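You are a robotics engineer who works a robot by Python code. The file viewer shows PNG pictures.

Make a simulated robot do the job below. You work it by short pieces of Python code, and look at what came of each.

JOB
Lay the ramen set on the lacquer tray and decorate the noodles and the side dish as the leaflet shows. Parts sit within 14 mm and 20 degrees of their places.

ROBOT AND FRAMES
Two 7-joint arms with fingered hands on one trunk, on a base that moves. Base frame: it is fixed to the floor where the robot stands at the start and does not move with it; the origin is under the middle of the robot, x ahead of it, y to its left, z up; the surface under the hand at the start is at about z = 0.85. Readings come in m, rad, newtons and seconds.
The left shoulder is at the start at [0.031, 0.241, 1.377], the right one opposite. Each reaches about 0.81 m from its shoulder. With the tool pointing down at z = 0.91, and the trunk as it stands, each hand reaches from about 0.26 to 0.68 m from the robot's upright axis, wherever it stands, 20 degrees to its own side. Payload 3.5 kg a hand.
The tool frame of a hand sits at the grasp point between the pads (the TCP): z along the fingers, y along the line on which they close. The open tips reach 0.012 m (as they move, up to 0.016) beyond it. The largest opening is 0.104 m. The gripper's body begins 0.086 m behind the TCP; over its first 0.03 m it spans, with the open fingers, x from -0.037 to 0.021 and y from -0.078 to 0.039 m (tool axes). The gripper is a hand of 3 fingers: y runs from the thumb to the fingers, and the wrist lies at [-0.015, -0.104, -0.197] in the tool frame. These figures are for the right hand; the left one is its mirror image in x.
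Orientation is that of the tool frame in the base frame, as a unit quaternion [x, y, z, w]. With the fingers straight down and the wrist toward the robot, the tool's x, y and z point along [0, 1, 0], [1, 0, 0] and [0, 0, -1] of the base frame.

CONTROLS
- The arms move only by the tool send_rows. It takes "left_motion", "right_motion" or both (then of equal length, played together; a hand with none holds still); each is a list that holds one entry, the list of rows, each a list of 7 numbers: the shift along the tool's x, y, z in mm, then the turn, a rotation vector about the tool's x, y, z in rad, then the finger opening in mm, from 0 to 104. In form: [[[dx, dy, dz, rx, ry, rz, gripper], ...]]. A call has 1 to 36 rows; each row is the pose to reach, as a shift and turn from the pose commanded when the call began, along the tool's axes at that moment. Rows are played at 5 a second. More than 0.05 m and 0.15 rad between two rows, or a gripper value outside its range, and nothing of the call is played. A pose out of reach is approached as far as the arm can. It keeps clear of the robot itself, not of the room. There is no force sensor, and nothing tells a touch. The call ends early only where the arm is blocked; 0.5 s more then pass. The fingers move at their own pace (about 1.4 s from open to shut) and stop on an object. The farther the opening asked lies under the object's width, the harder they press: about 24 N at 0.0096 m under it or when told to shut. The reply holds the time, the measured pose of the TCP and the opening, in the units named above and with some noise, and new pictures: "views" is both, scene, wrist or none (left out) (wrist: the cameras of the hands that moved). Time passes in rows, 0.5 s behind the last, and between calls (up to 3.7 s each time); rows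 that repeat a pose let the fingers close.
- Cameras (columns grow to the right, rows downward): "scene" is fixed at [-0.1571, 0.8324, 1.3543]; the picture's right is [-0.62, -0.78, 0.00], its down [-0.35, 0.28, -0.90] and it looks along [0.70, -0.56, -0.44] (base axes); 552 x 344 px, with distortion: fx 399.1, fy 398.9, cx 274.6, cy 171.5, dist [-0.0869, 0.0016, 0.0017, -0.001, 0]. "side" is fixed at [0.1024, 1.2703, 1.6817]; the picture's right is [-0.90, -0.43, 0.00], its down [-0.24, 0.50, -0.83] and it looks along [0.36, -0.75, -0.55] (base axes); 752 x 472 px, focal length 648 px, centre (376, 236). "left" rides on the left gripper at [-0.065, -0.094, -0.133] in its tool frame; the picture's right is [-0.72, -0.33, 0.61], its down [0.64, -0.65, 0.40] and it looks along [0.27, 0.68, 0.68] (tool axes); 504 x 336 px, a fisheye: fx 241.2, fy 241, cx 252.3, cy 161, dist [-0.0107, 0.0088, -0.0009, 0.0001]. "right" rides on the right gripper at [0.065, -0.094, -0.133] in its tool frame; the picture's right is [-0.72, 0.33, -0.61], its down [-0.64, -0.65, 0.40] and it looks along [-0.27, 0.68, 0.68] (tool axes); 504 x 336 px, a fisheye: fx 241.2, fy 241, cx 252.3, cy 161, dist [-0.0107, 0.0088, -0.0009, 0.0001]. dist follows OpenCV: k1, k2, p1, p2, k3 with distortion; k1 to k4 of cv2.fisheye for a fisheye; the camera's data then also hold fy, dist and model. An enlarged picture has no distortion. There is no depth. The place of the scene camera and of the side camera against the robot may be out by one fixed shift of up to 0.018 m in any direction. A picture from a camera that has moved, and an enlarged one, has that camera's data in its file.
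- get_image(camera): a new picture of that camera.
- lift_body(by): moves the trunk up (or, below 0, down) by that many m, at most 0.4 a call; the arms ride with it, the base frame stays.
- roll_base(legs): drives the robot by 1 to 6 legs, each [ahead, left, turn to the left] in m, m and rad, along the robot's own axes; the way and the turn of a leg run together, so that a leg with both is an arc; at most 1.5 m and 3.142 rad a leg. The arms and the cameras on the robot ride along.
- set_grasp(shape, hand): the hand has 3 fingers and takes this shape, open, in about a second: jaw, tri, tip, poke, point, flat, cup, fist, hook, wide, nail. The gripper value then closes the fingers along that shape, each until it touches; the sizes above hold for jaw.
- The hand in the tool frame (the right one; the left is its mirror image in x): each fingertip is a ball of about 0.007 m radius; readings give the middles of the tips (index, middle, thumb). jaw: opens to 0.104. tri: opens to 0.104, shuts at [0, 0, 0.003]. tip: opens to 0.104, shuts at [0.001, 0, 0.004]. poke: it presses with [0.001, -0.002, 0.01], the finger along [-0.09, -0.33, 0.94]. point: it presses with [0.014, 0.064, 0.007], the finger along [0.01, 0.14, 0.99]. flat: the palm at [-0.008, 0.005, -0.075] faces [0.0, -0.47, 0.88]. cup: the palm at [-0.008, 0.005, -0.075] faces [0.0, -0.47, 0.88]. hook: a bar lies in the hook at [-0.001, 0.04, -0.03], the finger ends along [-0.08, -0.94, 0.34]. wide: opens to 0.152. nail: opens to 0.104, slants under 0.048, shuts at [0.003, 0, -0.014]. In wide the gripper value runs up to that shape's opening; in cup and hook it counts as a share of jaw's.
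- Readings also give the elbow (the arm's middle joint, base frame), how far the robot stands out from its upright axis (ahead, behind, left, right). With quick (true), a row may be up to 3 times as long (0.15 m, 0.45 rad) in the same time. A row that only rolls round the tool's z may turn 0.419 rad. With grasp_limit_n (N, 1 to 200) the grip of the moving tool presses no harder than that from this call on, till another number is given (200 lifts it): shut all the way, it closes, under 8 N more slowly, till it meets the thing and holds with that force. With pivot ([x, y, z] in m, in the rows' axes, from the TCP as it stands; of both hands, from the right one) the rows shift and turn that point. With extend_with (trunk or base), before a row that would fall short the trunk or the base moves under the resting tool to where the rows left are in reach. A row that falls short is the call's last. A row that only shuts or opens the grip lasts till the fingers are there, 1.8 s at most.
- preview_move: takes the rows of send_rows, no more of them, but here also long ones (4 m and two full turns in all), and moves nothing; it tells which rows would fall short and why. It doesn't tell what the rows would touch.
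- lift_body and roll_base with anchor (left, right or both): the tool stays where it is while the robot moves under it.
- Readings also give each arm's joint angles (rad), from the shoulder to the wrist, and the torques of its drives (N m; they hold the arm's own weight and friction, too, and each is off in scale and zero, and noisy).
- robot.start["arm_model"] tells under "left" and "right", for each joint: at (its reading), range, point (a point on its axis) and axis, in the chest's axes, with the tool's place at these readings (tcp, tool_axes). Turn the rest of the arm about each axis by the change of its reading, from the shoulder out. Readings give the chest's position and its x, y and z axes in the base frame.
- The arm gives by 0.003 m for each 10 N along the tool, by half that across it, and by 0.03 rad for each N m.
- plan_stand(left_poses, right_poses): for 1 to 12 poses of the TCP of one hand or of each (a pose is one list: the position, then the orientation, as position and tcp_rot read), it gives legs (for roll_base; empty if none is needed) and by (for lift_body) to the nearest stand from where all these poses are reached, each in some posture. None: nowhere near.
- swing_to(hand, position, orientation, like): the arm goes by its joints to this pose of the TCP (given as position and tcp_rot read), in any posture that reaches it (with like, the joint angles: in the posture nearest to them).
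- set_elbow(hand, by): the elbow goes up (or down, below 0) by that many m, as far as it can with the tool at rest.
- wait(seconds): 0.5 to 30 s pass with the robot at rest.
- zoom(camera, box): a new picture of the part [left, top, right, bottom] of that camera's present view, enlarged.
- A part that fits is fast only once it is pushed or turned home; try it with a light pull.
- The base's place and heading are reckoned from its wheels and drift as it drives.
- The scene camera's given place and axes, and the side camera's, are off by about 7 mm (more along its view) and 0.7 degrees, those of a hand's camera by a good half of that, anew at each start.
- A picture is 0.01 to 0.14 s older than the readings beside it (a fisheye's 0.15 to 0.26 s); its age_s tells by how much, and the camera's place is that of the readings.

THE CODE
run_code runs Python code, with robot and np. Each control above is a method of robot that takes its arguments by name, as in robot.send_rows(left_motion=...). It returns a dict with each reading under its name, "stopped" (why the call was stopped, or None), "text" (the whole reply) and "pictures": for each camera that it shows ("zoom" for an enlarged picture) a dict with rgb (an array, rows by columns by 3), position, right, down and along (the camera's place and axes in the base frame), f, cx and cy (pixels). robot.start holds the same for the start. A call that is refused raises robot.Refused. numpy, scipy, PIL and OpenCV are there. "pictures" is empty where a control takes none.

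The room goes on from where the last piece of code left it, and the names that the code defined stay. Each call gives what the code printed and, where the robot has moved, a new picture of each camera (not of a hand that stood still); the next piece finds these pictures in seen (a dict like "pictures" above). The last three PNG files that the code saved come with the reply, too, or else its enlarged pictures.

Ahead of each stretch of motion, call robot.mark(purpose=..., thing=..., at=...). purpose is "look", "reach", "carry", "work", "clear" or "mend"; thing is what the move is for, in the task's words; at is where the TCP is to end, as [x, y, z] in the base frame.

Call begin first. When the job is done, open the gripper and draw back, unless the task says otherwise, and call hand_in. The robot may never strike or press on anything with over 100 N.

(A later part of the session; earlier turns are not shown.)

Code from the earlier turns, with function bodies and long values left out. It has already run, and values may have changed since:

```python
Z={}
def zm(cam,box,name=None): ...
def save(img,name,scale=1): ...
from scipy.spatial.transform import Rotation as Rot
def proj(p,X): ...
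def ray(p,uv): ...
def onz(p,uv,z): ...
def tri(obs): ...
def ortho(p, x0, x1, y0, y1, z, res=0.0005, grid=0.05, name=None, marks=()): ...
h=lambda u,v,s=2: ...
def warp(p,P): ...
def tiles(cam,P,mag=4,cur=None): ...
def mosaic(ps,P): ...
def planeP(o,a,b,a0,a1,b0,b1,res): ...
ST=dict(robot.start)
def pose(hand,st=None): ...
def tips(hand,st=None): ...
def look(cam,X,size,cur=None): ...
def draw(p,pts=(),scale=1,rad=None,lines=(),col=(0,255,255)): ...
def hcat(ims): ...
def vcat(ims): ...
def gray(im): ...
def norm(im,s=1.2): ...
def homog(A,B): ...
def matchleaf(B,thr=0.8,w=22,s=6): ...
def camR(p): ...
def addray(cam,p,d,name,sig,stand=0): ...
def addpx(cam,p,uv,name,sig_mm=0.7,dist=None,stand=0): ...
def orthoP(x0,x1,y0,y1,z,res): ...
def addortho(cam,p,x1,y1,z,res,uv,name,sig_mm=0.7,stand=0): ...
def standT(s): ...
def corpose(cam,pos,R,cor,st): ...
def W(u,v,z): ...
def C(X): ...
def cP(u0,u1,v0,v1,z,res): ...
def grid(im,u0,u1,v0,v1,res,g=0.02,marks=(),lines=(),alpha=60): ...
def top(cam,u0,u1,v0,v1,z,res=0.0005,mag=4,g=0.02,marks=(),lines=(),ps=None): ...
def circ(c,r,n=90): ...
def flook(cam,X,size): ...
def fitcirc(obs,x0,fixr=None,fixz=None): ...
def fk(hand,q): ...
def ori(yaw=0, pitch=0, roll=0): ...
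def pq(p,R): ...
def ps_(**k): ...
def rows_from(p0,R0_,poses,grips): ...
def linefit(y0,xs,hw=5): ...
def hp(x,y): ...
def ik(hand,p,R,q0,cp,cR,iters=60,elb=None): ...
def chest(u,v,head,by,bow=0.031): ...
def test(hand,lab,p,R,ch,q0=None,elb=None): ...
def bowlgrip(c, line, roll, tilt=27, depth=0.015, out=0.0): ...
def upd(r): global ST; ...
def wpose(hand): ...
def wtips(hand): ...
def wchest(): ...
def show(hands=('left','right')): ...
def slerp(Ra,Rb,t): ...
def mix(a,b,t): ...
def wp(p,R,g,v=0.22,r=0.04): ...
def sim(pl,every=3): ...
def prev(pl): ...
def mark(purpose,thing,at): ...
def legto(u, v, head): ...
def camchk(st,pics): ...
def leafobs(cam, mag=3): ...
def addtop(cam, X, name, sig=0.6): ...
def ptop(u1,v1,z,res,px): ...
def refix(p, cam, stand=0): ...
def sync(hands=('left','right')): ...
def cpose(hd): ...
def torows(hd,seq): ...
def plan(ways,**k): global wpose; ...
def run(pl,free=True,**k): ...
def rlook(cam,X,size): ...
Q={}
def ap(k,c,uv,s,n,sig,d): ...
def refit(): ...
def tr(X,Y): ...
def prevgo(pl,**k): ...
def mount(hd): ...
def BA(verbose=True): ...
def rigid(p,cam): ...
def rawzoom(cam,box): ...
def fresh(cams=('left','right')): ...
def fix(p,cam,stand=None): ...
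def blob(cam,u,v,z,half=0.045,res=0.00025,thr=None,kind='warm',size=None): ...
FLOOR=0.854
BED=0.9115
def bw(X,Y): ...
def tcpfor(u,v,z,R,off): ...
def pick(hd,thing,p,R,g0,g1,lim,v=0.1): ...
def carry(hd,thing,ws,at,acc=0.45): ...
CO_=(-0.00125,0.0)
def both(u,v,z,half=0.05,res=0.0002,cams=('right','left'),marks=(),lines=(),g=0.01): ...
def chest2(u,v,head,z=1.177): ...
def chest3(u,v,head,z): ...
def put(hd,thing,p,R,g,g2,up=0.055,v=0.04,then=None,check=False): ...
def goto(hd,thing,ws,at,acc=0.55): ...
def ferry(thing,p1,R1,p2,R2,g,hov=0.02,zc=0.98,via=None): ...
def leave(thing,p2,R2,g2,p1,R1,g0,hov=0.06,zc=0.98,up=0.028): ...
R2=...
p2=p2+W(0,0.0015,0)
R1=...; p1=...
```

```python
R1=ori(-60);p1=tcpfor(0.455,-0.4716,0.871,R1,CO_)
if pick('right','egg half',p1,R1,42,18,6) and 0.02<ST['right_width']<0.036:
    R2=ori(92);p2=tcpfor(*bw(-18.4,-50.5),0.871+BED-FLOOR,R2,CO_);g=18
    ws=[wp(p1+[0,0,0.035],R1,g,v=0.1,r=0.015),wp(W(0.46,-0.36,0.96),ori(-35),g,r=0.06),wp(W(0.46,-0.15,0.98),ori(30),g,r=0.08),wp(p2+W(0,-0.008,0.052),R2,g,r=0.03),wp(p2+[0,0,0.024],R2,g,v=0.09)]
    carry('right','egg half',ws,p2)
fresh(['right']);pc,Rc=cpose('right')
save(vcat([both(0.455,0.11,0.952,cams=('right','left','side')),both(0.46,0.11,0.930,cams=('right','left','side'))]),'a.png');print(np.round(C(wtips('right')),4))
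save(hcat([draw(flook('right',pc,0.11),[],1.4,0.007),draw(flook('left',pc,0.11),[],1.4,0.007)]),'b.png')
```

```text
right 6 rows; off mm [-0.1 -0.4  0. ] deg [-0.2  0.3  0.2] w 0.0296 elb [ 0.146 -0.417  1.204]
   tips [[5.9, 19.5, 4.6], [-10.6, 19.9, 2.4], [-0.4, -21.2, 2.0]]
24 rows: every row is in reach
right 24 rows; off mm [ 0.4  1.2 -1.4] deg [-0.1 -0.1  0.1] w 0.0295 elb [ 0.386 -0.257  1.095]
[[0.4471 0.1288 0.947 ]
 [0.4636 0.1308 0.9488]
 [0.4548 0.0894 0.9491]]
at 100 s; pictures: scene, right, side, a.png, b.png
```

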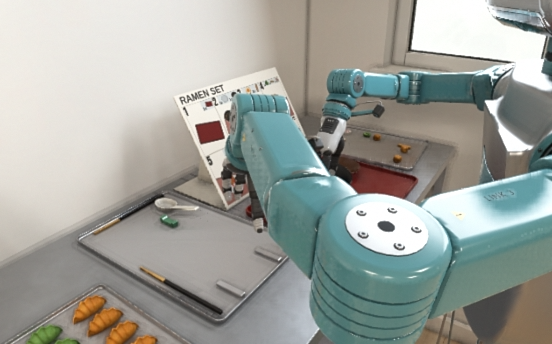

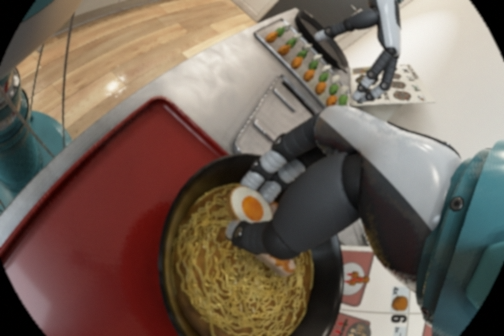

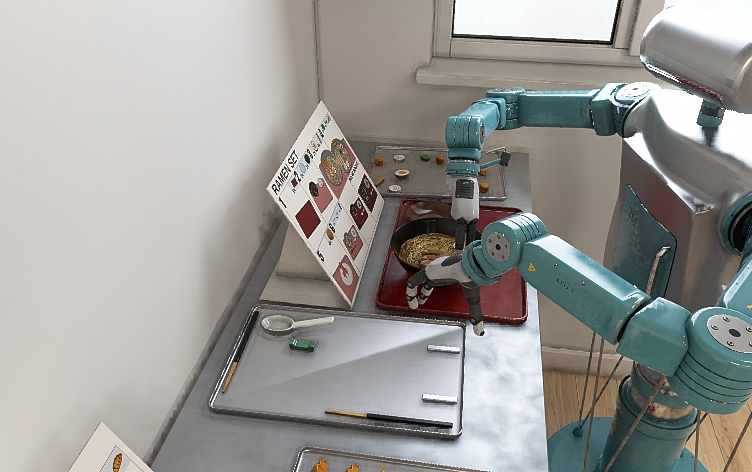

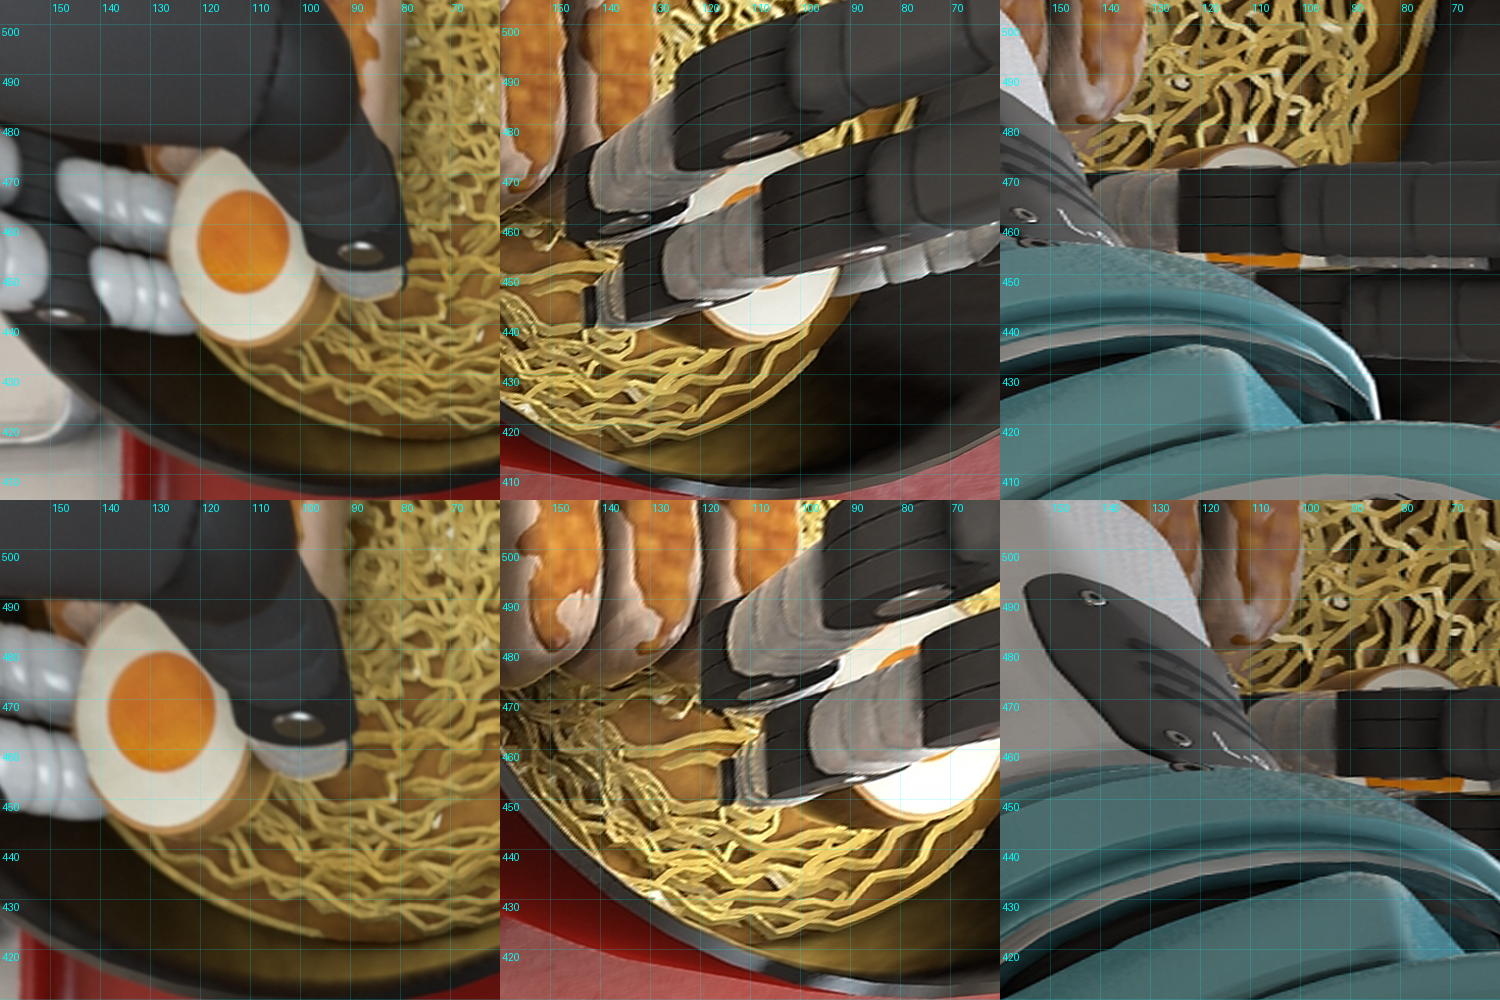

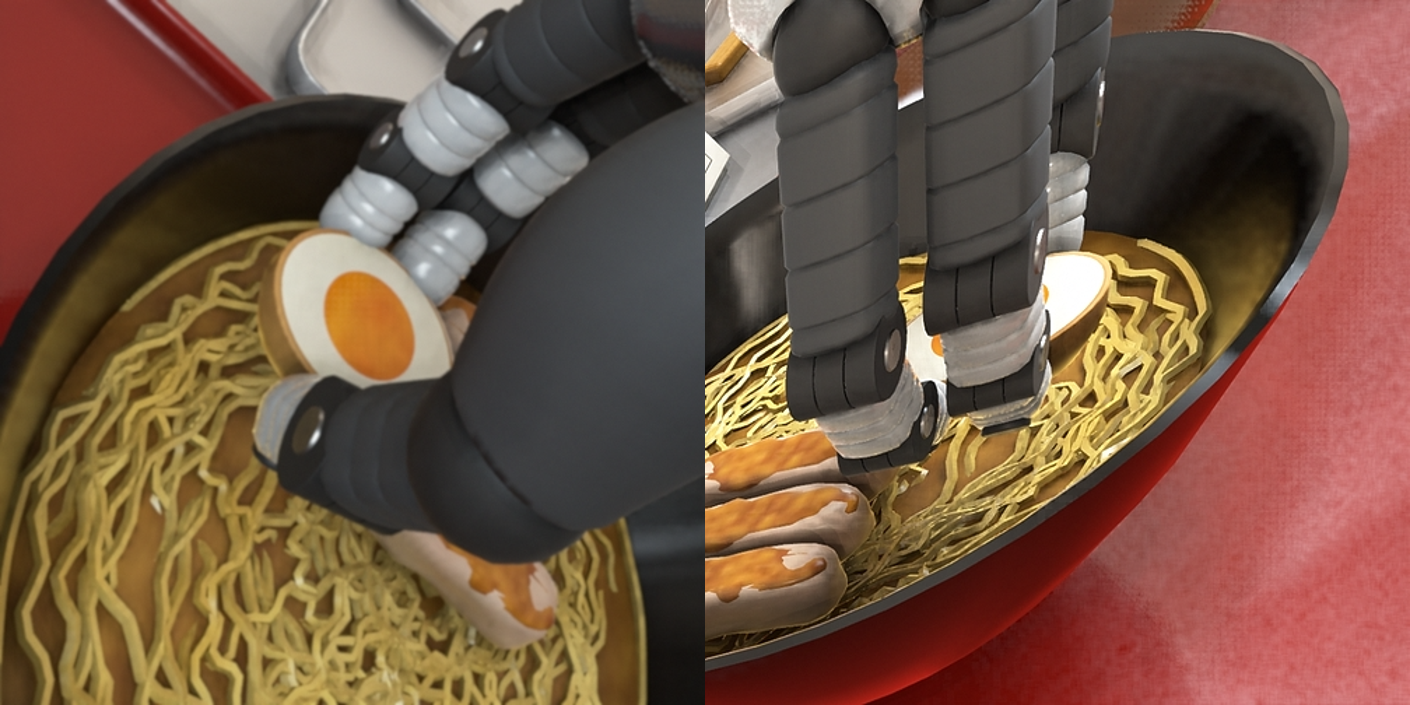

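```python
p2=p2+W(-0.0025,-0.0005,0)
if put('right','egg half',p2,R2,18,39):
    R1=ori(13);p1=tcpfor(0.635,-0.3285,0.871,R1,CO_)
    leave('egg half',p2,R2,39,p1,R1,54,hov=0.055)
save(vcat([both(0.635,-0.3285,0.8706,0.045,0.00015,cams=('right','side')),both(0.48,0.11,0.928,0.06,cams=('left','side'))]),'a.png')
```

```text
right 5 rows; off mm [ 2.6 -0.6  0. ] deg [-0.1 -0.1  0.2] w 0.0392 elb [ 0.382 -0.259  1.088]
   tips [[5.6, 26.3, 3.4], [-10.9, 26.2, 2.8], [0.0, -27.1, 2.6]]
15 rows: every row is in reach
right 15 rows; off mm [ 0.6  0.8 -1. ] deg [ 0.1 -0.1  0.2] w 0.0522 elb [ 0.26  -0.389  1.151]
   q [ 1.11  1.46 -1.03  1.4   1.55 -0.84 -0.05] tips [[5.5, 32.9, 3.6], [-11.4, 33.3, 4.8], [1.0, -34.4, 1.7]]
at 106 s; pictures: scene, right, side, a.png
```

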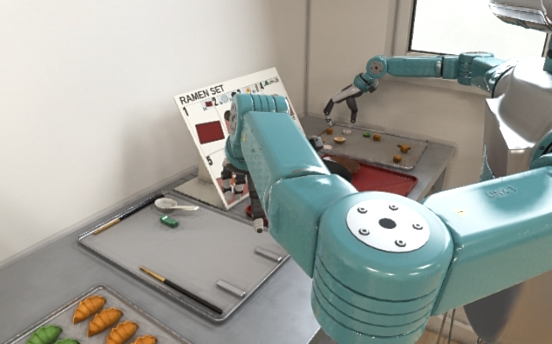

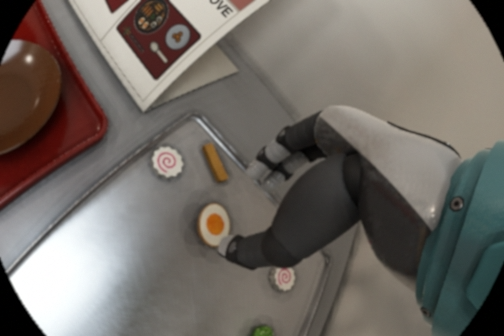

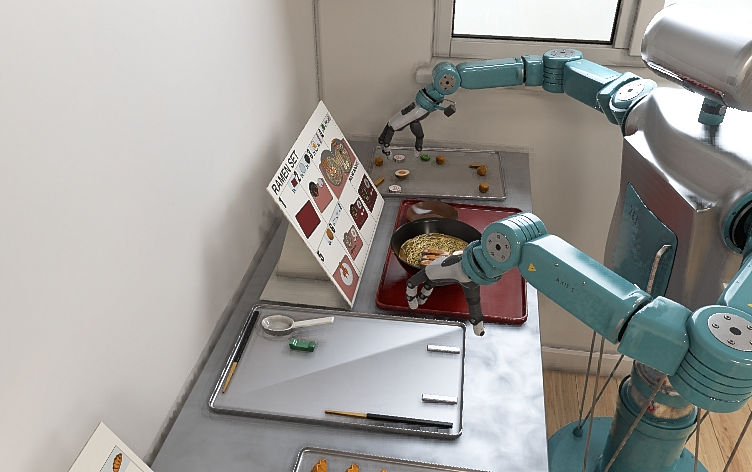

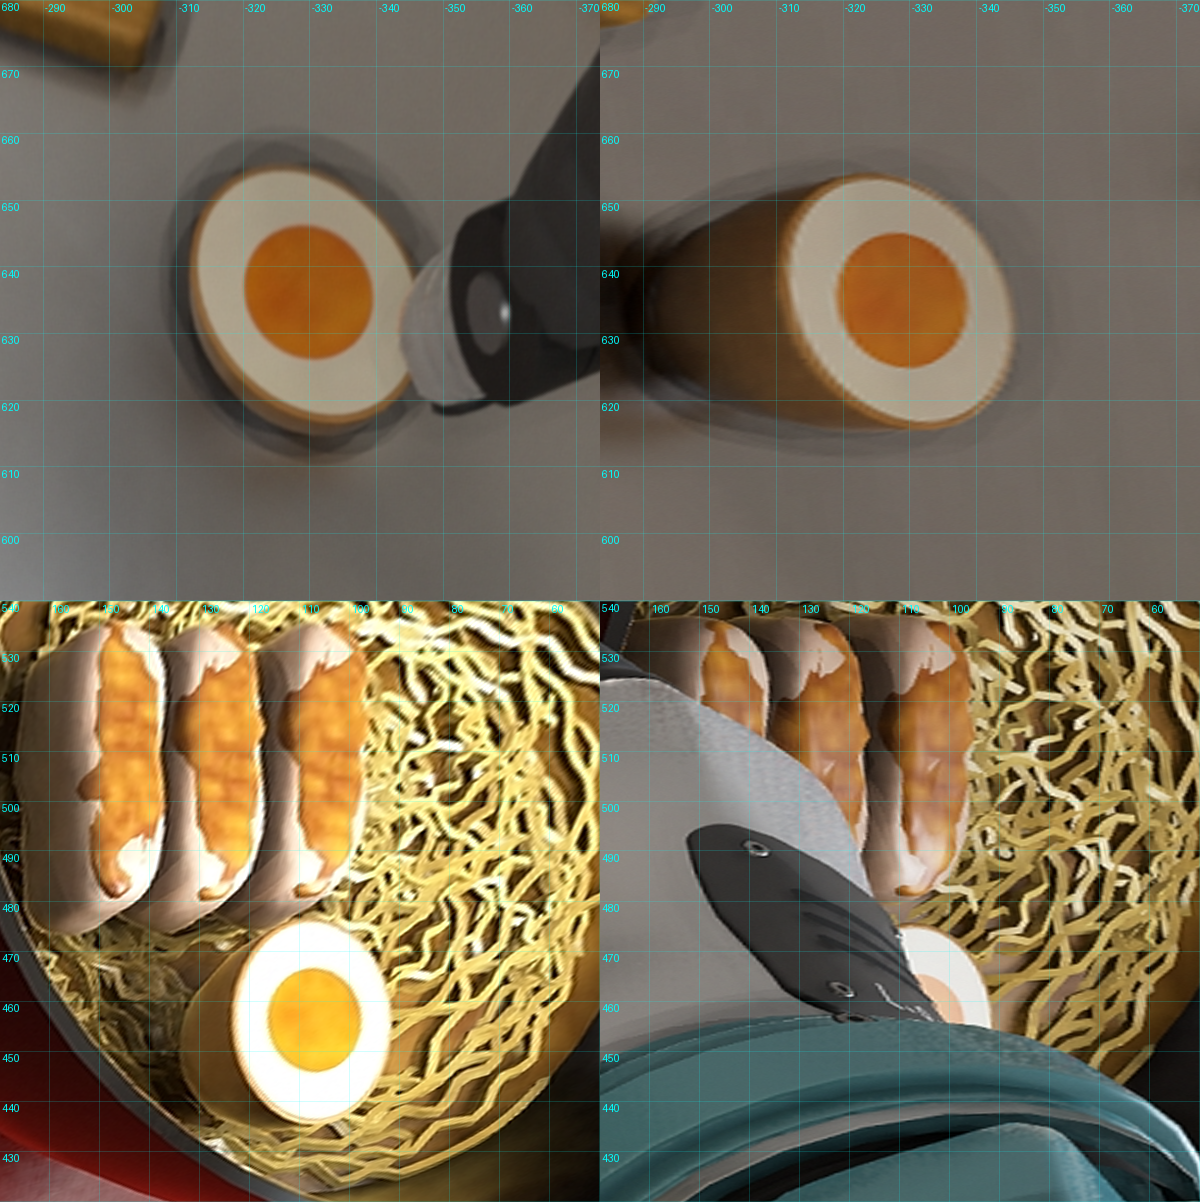

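```python
R1=ori(13);p1=tcpfor(0.636,-0.330,0.871,R1,CO_);R2=ori(-20);p2=tcpfor(*bw(18.6,-50),0.871+BED-FLOOR,R2,CO_)
pl_=plan({'right':[wp(W(0.58,-0.2,0.975),ori(2),54),wp(p2+[0,0,0.052],R2,54),wp(p2,R2,54)]});ok=prev(pl_);sim(pl_,4)
if ok and pick('right','egg half',p1,R1,52,25,6) and 0.028<ST['right_width']<0.044:
    ferry('egg half',p1,R1,p2,R2,25,hov=0.024)
fresh(['right']);pc,Rc=cpose('right');show(['right'])
save(vcat([both(0.455,0.075,0.952,cams=('right','left','side')),both(0.46,0.09,0.928,cams=('right','left','side'))]),'a.png');print(np.round(C(wtips('right')),4))
save(hcat([draw(flook('right',pc,0.11),[],1.4,0.007),draw(flook('left',pc,0.11),[],1.4,0.007)]),'b.png')
```

```text
13 rows: every row is in reach
right 3 [ 0.585 -0.211  0.969] g54 err 0.000 0.00 q [ 1.17  1.49 -1.01  1.96  1.11 -1.1   0.76] elb [ 0.25 -0.39  1.16] wr [ 0.48 -0.23  1.17]
right 7 [ 0.513 -0.054  0.978] g54 err 0.000 0.00 q [ 1.27  1.06 -1.04  2.31  0.83 -1.79  1.46] elb [ 0.35 -0.32  1.11] wr [ 0.41 -0.05  1.18]
right 11 [0.455 0.074 0.941] g54 err 0.000 0.00 q [ 1.59  0.55 -1.56  2.22  0.92 -1.99  2.16] elb [ 0.42 -0.18  1.14] wr [0.35 0.1  1.14]
right 12 [0.455 0.074 0.928] g54 err 0.000 0.00 q [ 1.57  0.55 -1.59  2.21  0.89 -1.97  2.16] elb [ 0.42 -0.18  1.13] wr [0.35 0.1  1.13]
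right 6 rows; off mm [-0.3 -0.7  2. ] deg [ 0.  -0.2  0.1] w 0.0348 elb [ 0.266 -0.384  1.139]
   tips [[5.3, 24.8, 3.9], [-11.2, 23.4, 4.4], [0.0, -22.2, 2.0]]
14 rows: every row is in reach
right 14 rows; off mm [0.1 0.6 0. ] deg [ 0.2 -0.2  0.2] w 0.0244 elb [ 0.426 -0.174  1.167]
t 111.6 stopped None base [-0.0337, 0.0876, 0.554] chest [0.045 0.11  1.174] bow 9.0
  right [0.4556 0.0742 0.9525] yaw -20.2 z [-0.004 -0.002 -1.   ] jaw w 0.0244 elbow [ 0.426 -0.174  1.167] q [ 1.72  0.55 -1.64  2.22  1.02 -1.94  2.21]
    tips [[6.3, 16.7, 2.7], [-11.8, 21.0, 3.7], [0.5, -20.1, 3.3]] tq [11.34, 0.47, 4.91, -0.38, -0.48, -0.09, 0.16]
[[0.4734 0.0743 0.9497]
 [0.4712 0.0559 0.9488]
 [0.4369 0.0816 0.9493]]
at 112 s; pictures: scene, right, side, a.png, b.png
```

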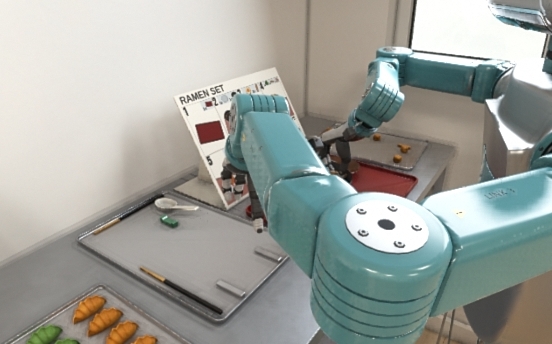

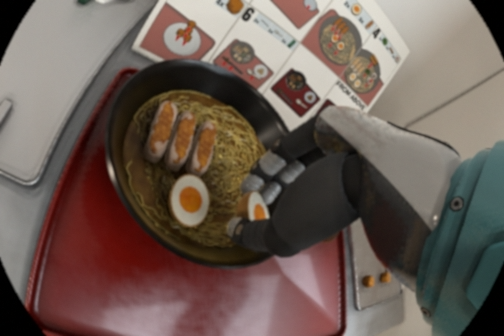

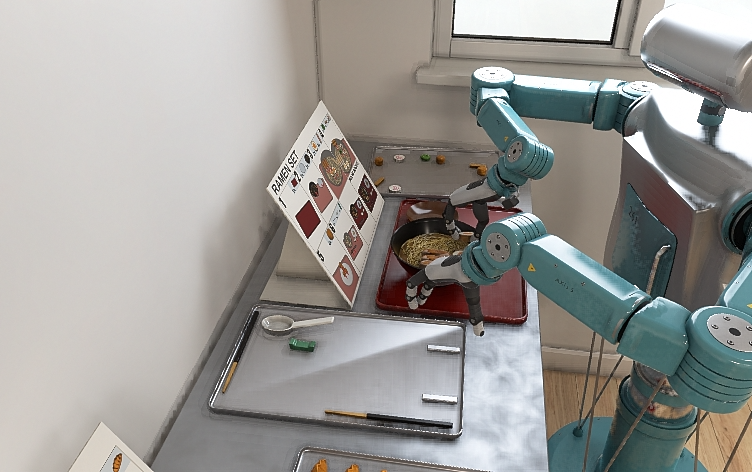

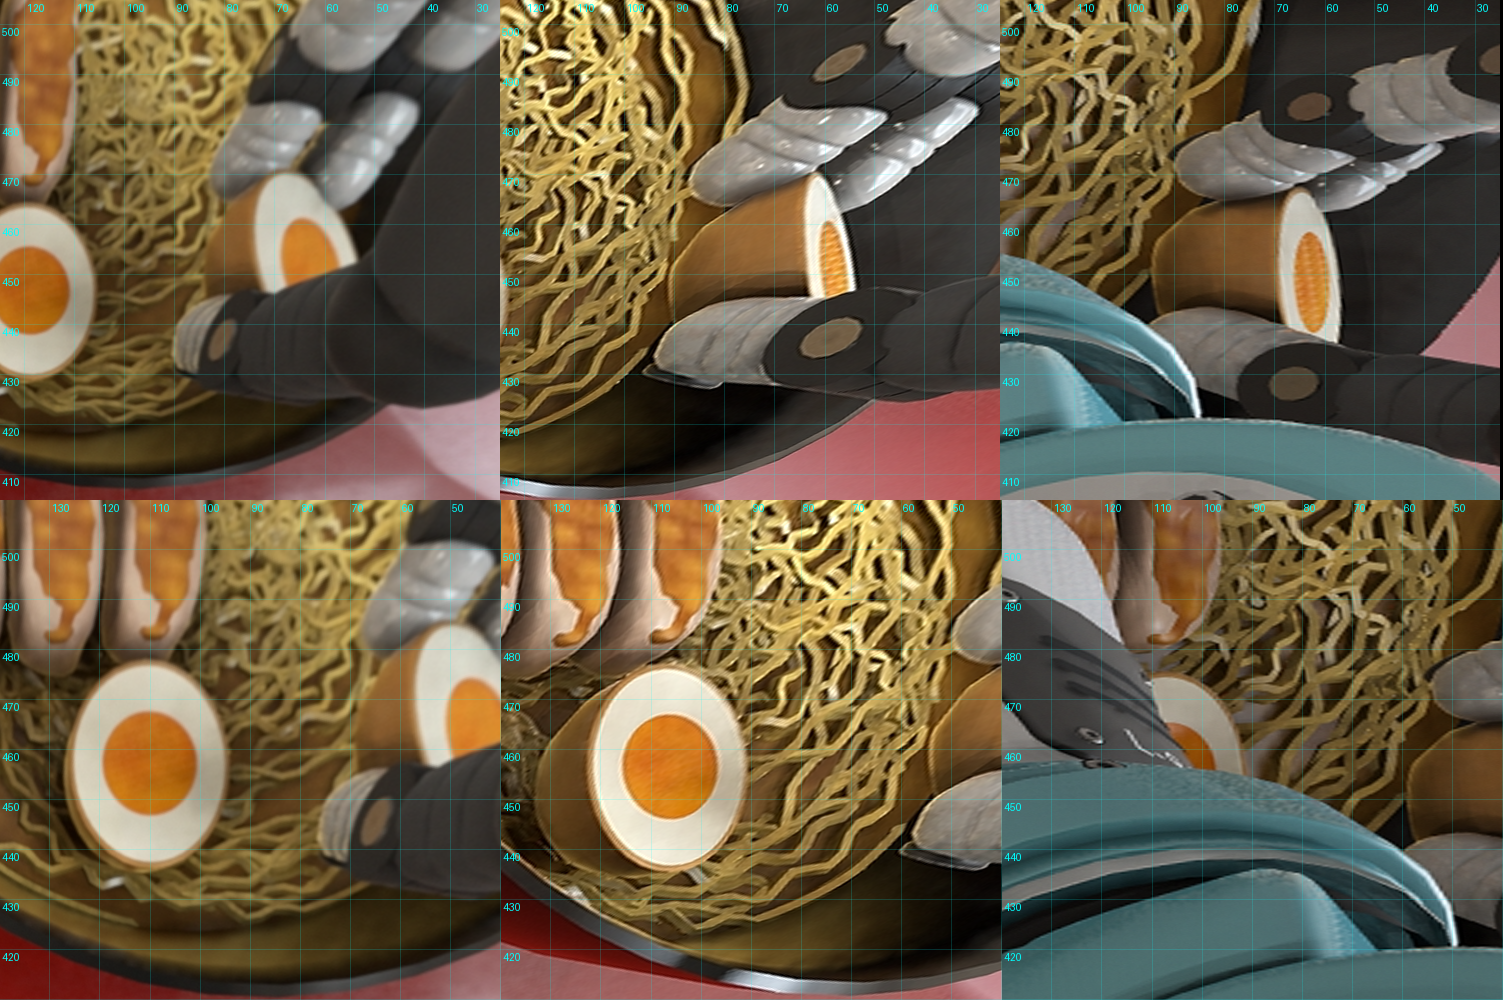

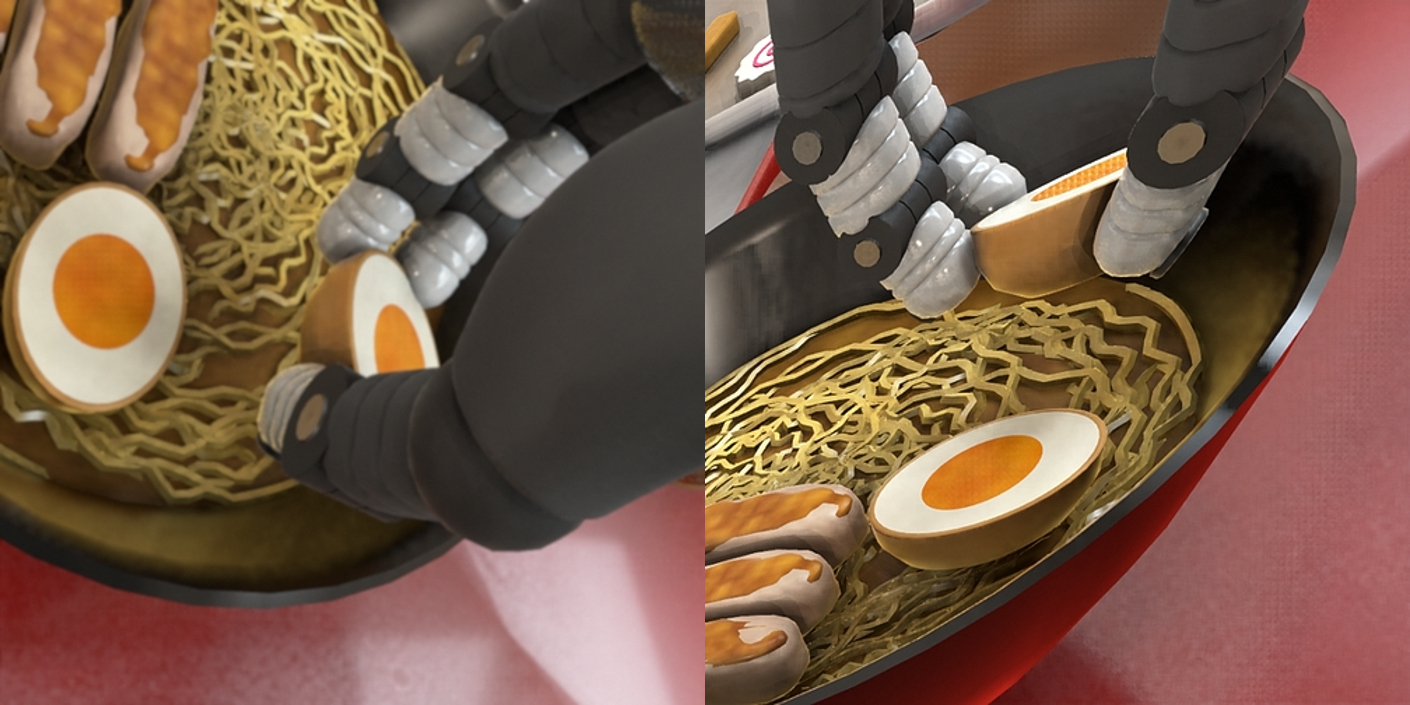

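```python
p2=p2+W(0.001,0.002,0.0005)
put('right','egg half',p2,R2,25,46)
fresh(['right']);pc,Rc=cpose('right')
save(both(0.46,0.085,0.928,cams=('right','left','side')),'a.png')
save(hcat([draw(flook('right',pc,0.11),[],1.4,0.007),draw(flook('left',pc,0.11),[],1.4,0.007)]),'b.png')
```

```text
right 5 rows; off mm [ 0.9 -0.7  0.7] deg [ 0.1 -0.1  0.3] w 0.0445 elb [ 0.425 -0.168  1.179]
   tips [[6.0, 29.2, 3.8], [-10.5, 29.8, 4.3], [0.9, -29.5, 3.1]]
at 114 s; pictures: scene, right, side, a.png, b.png
```

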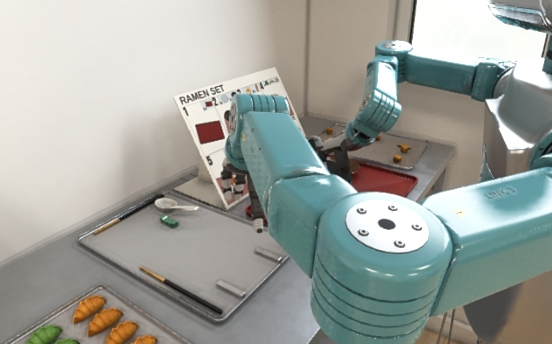

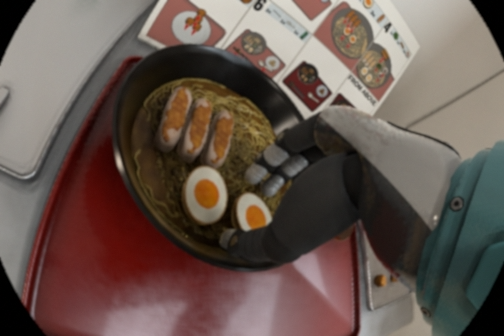

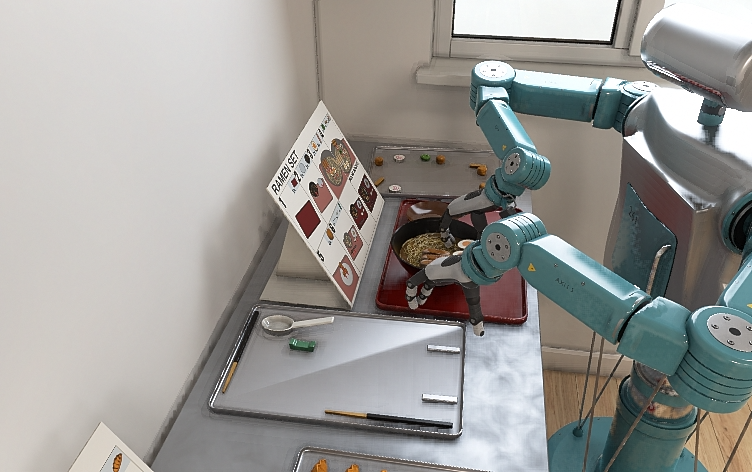

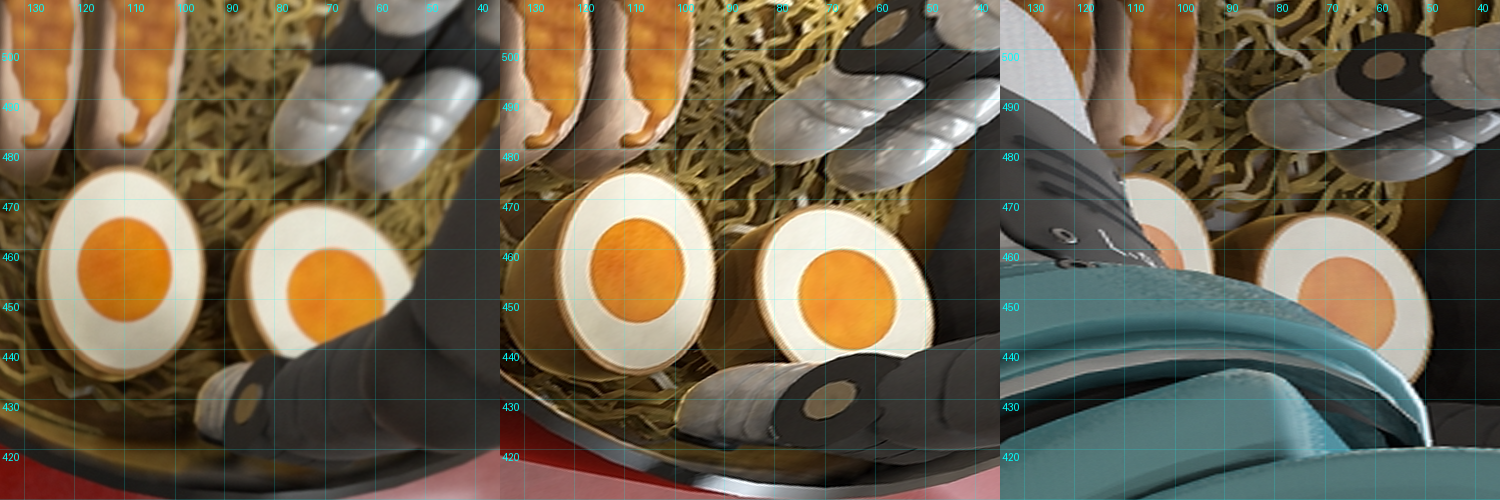

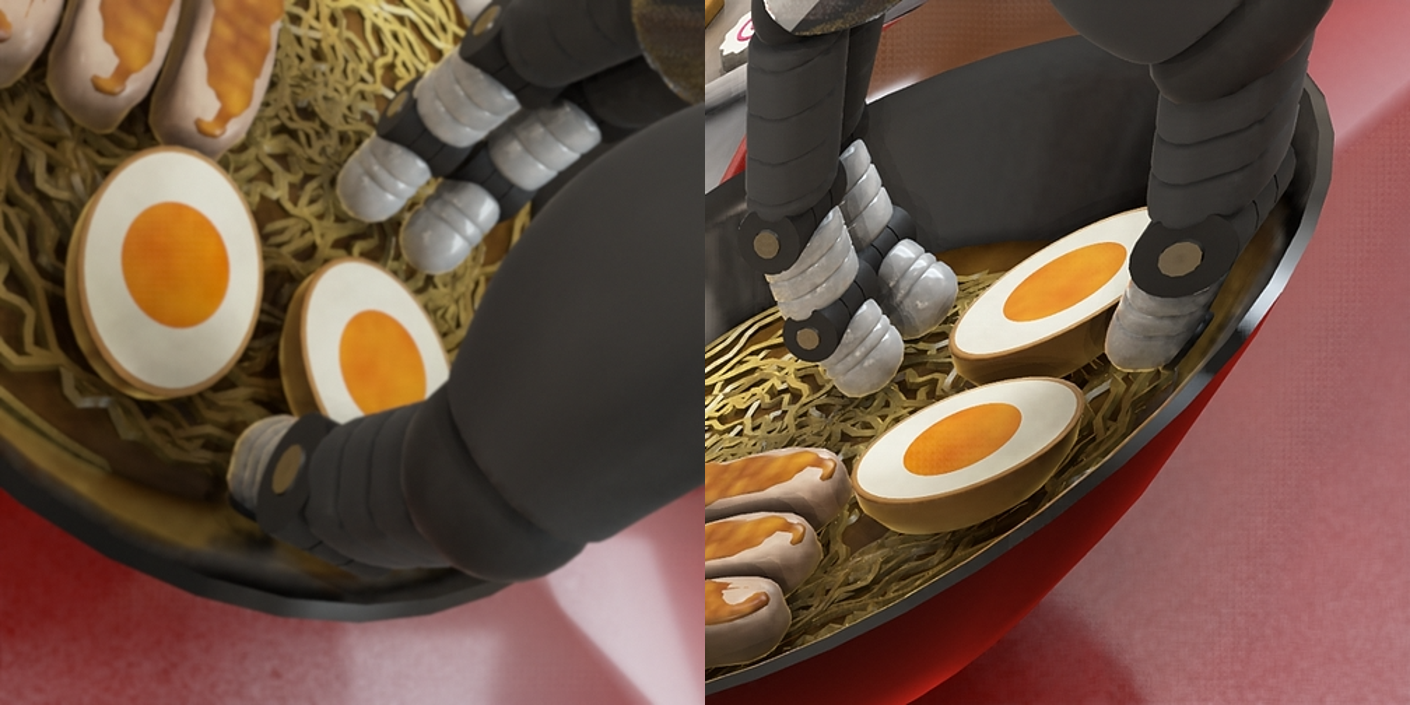

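```python
E=np.array([0.4497,0.0672]);Re=ori(33);pe=tcpfor(*E,0.9365,Re,(-0.002,0.002))
mark('mend','egg half',pe)
r=run(plan({'right':[wp(p2+[0,0,0.016],R2,46,v=0.06,r=0.006),wp(pe+[0,0,0.018],ori(10),16,v=0.15,r=0.01),wp(pe+[0,0,0.012],Re,6,v=0.1)]}));fresh(['right']);show(['right'])
Q[30]=flook('right',W(*E,0.928),0.07);Q[31]=flook('side',W(*E,0.928),0.16);Q[32]=flook('left',W(*E,0.928),0.07)
save(both(0.455,0.085,0.928,cams=('right','left','side')),'a.png');print(np.round(C(wtips('right')),4))
save(hcat([draw(Q[30],wtips('right'),1.4,0.007),draw(Q[32],wtips('right'),1.4,0.007)]),'b.png')
```

```text
right 14 rows; off mm [ 0.6 -1.2  0. ] deg [-0.2 -0.2  0.2] w 0.0112 elb [ 0.385 -0.274  1.198]
t 117.4 stopped None base [-0.0337, 0.0875, 0.556] chest [0.045 0.109 1.176] bow 8.8
  right [0.4476 0.0666 0.9485] yaw 32.8 z [ 0.004 -0.001 -1.   ] jaw w 0.0112 elbow [ 0.385 -0.274  1.198] q [ 1.88  0.91 -1.86  2.39  0.87 -1.18  1.35]
    tips [[6.6, 9.2, 2.4], [-11.9, 11.3, 3.2], [0.5, -8.0, 0.6]] tq [9.02, -0.33, 4.89, -0.48, -0.5, 0.3, 0.23]
[[0.4517 0.0771 0.9461]
 [0.4635 0.0627 0.9454]
 [0.4406 0.0626 0.9479]]
at 117 s; pictures: scene, right, side, a.png, b.png
```

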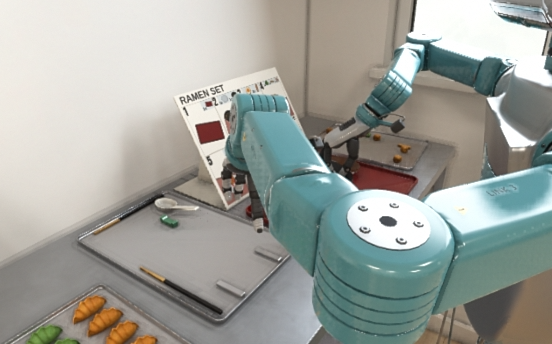

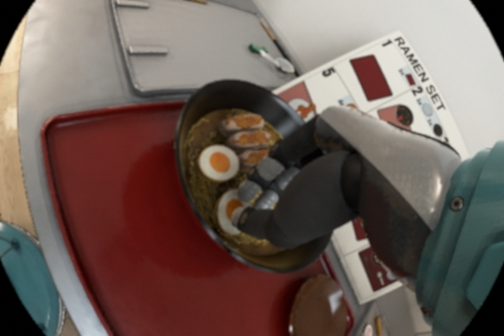

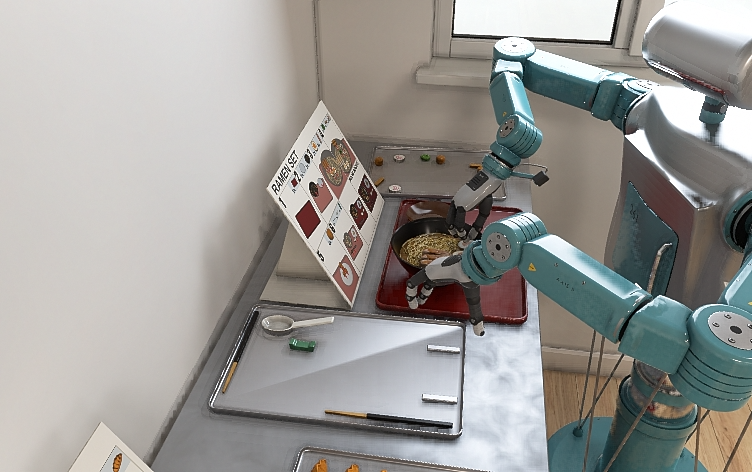

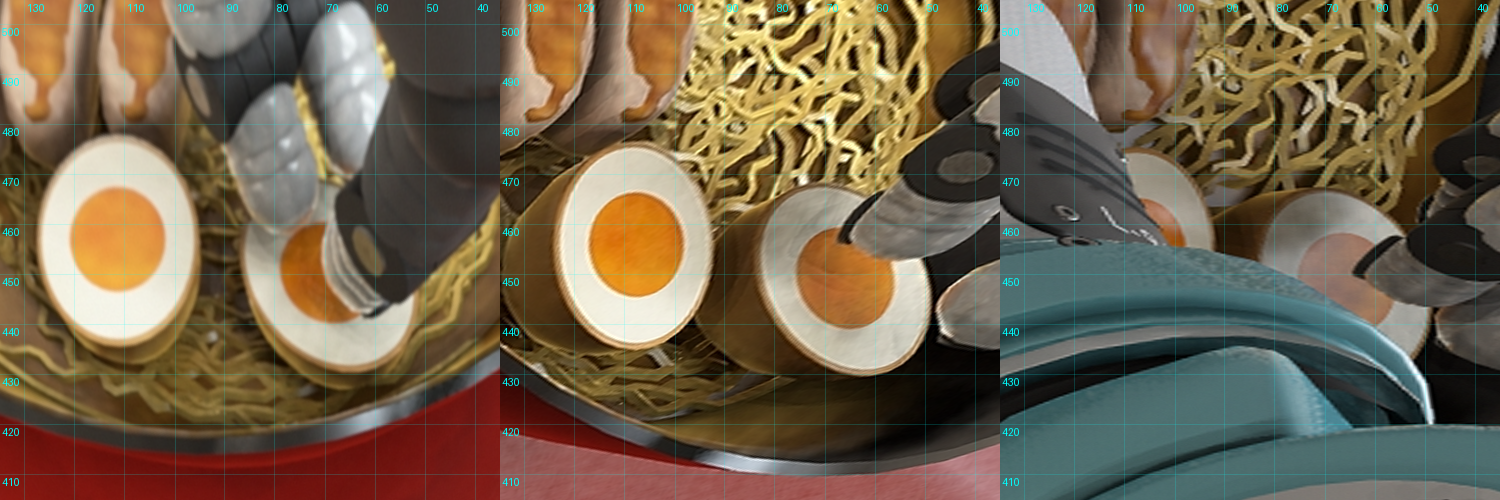

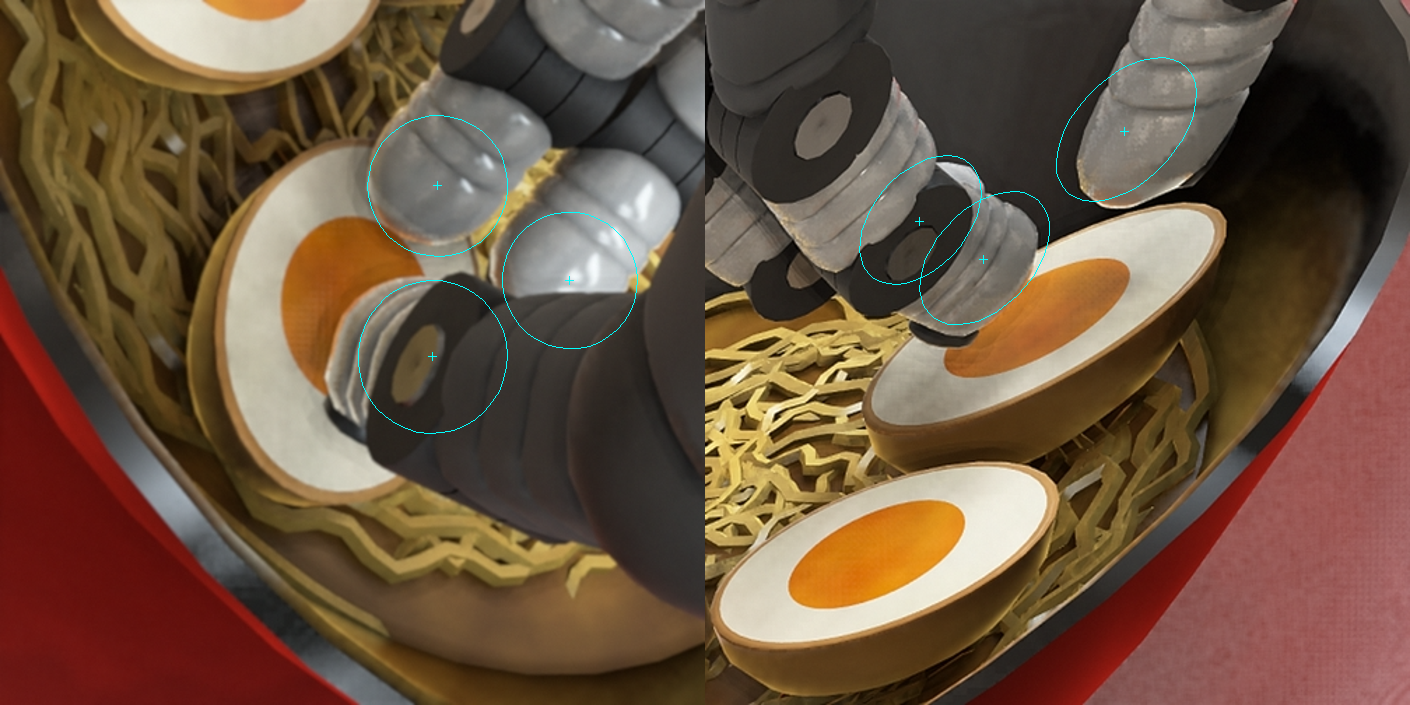

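```python
E=np.array([0.4503,0.0687]);pc,Rc=cpose('right')
pa=W(*(C(pe)[:2]+[-0.0048,0.0003]),0.9348);Ra=ori(33,7)
ET=bw(18.6,-51)+[0.001,0.0015]
Rz=Rot.from_euler('z',np.radians(-36)).as_matrix();pb=W(*ET,0.9348)+Rz@(pa-W(*E,0.9348));Rb=Rz@Ra
mark('mend','egg half',pb)
r=run(plan({'right':[wp(pa+[0,0,0.005],Ra,6,v=0.04,r=0.002),wp(pa,Ra,6,v=0.015)]},acc=0.15),free=False);print(ST['right_joint torques'])
r=run(plan({'right':[wp(pb,Rb,6,v=0.12)]},acc=0.25),free=False);fresh(['right']);print(ST['right_joint torques'])
save(both(0.455,0.085,0.928,cams=('right','left','side')),'a.png')
save(hcat([draw(flook(c,W(*ET,0.928),0.09),[],1.4) for c in('right','left')]),'b.png')
```

```text
right 7 rows; off mm [-1.8 -0.4  6.6] deg [-0.3 -0.1  0. ] w 0.0048 elb [ 0.38  -0.286  1.185]
[5.18, -0.05, 0.91, -1.06, 0.19, -0.16, 0.15]
right 11 rows; off mm [-2.2  1.4  5.8] deg [ 0.   0.4 -0.1] w 0.0046 elb [ 0.421 -0.188  1.165]
[5.72, 1.27, 0.96, -1.52, 0.57, 0.08, 0.1]
at 122 s; pictures: scene, right, side, a.png, b.png
```

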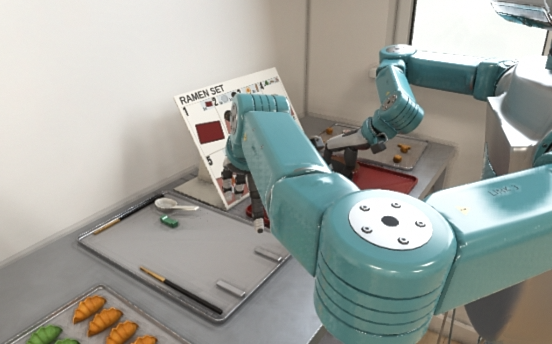

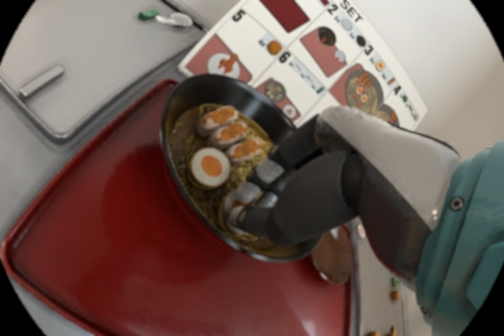

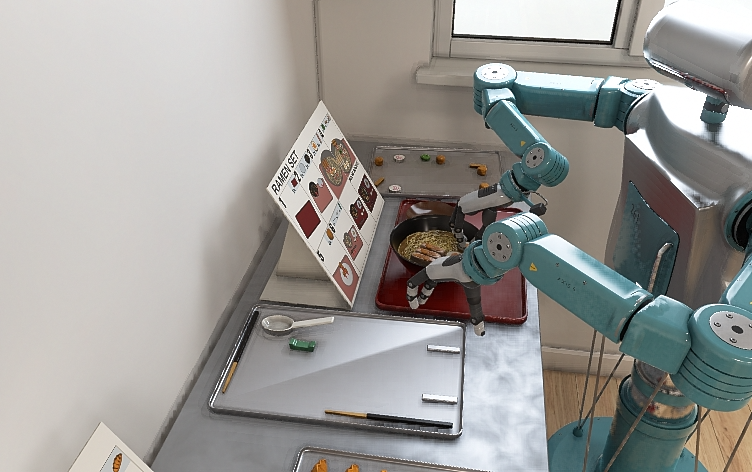

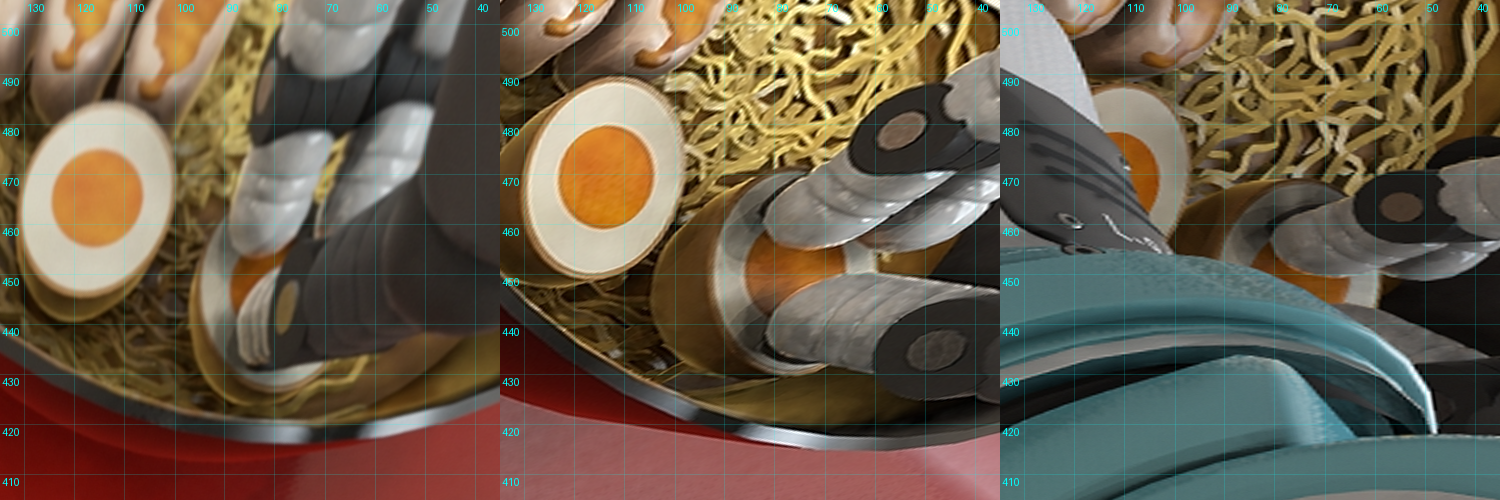

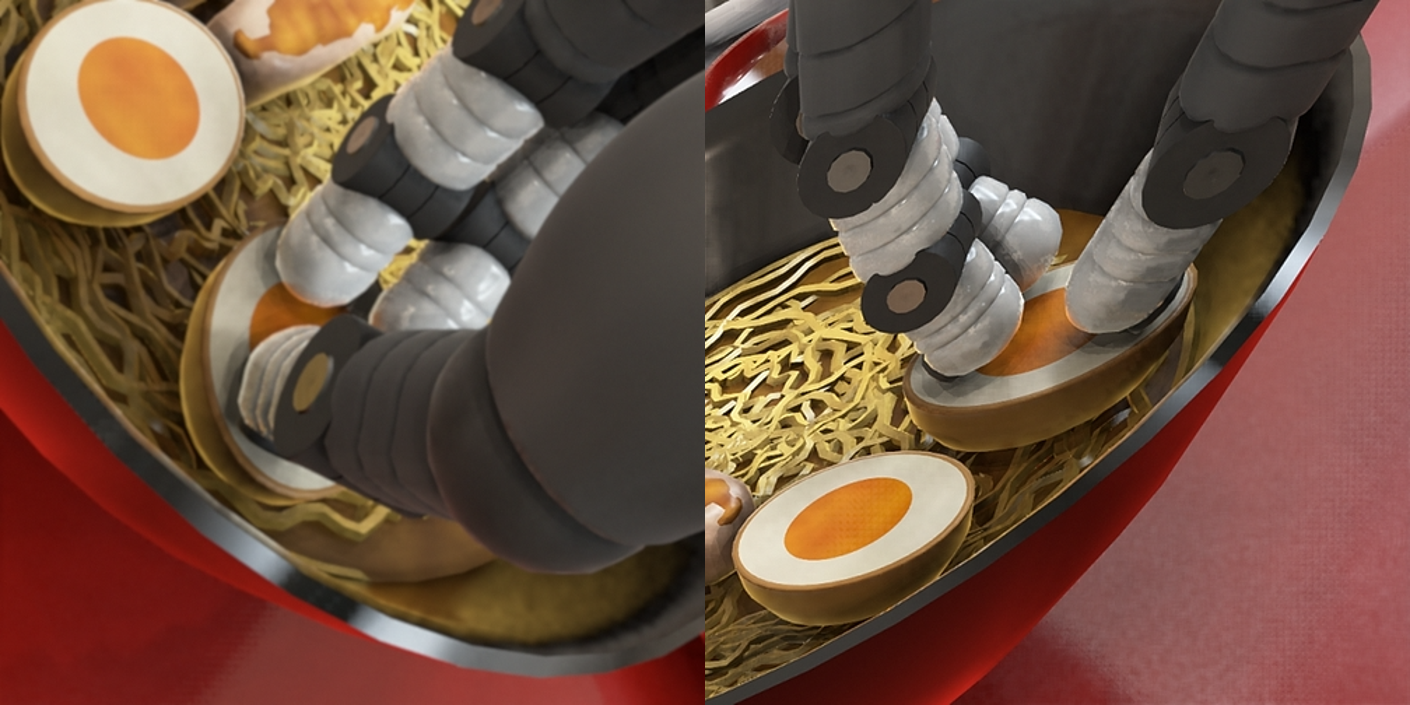

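```python
rimc=circ(W(0.505,0.091,0.9408),0.0985)
Z['b4l']=flook('left',W(0.505,0.091,0.93),0.24);Z['b4s']=flook('side',W(0.505,0.091,0.93),0.27)
save(hcat([draw(Z['b4l'],[],1.7,None,[rimc]),draw(Z['b4s'],[],1.3,None,[rimc])]),'a.png')
save(both(0.505,0.091,0.929,0.11,0.0003,cams=('left','side'),g=0.02),'b.png');show(['right'])
```

```text
t 122.2 stopped None base [-0.0337, 0.0876, 0.556] chest [0.044 0.11  1.177] bow 8.7
  right [0.4458 0.0796 0.9406] yaw -2.9 z [ 0.122  0.001 -0.993] jaw w 0.0046 elbow [ 0.421 -0.188  1.165] q [ 1.71  0.59 -1.77  2.37  0.75 -1.82  2.06]
    tips [[5.5, 10.0, 4.2], [-11.7, 9.7, 4.5], [1.6, -10.7, 3.1]] tq [5.72, 1.27, 0.96, -1.52, 0.57, 0.08, 0.1]
at 122 s; pictures: a.png, b.png
```

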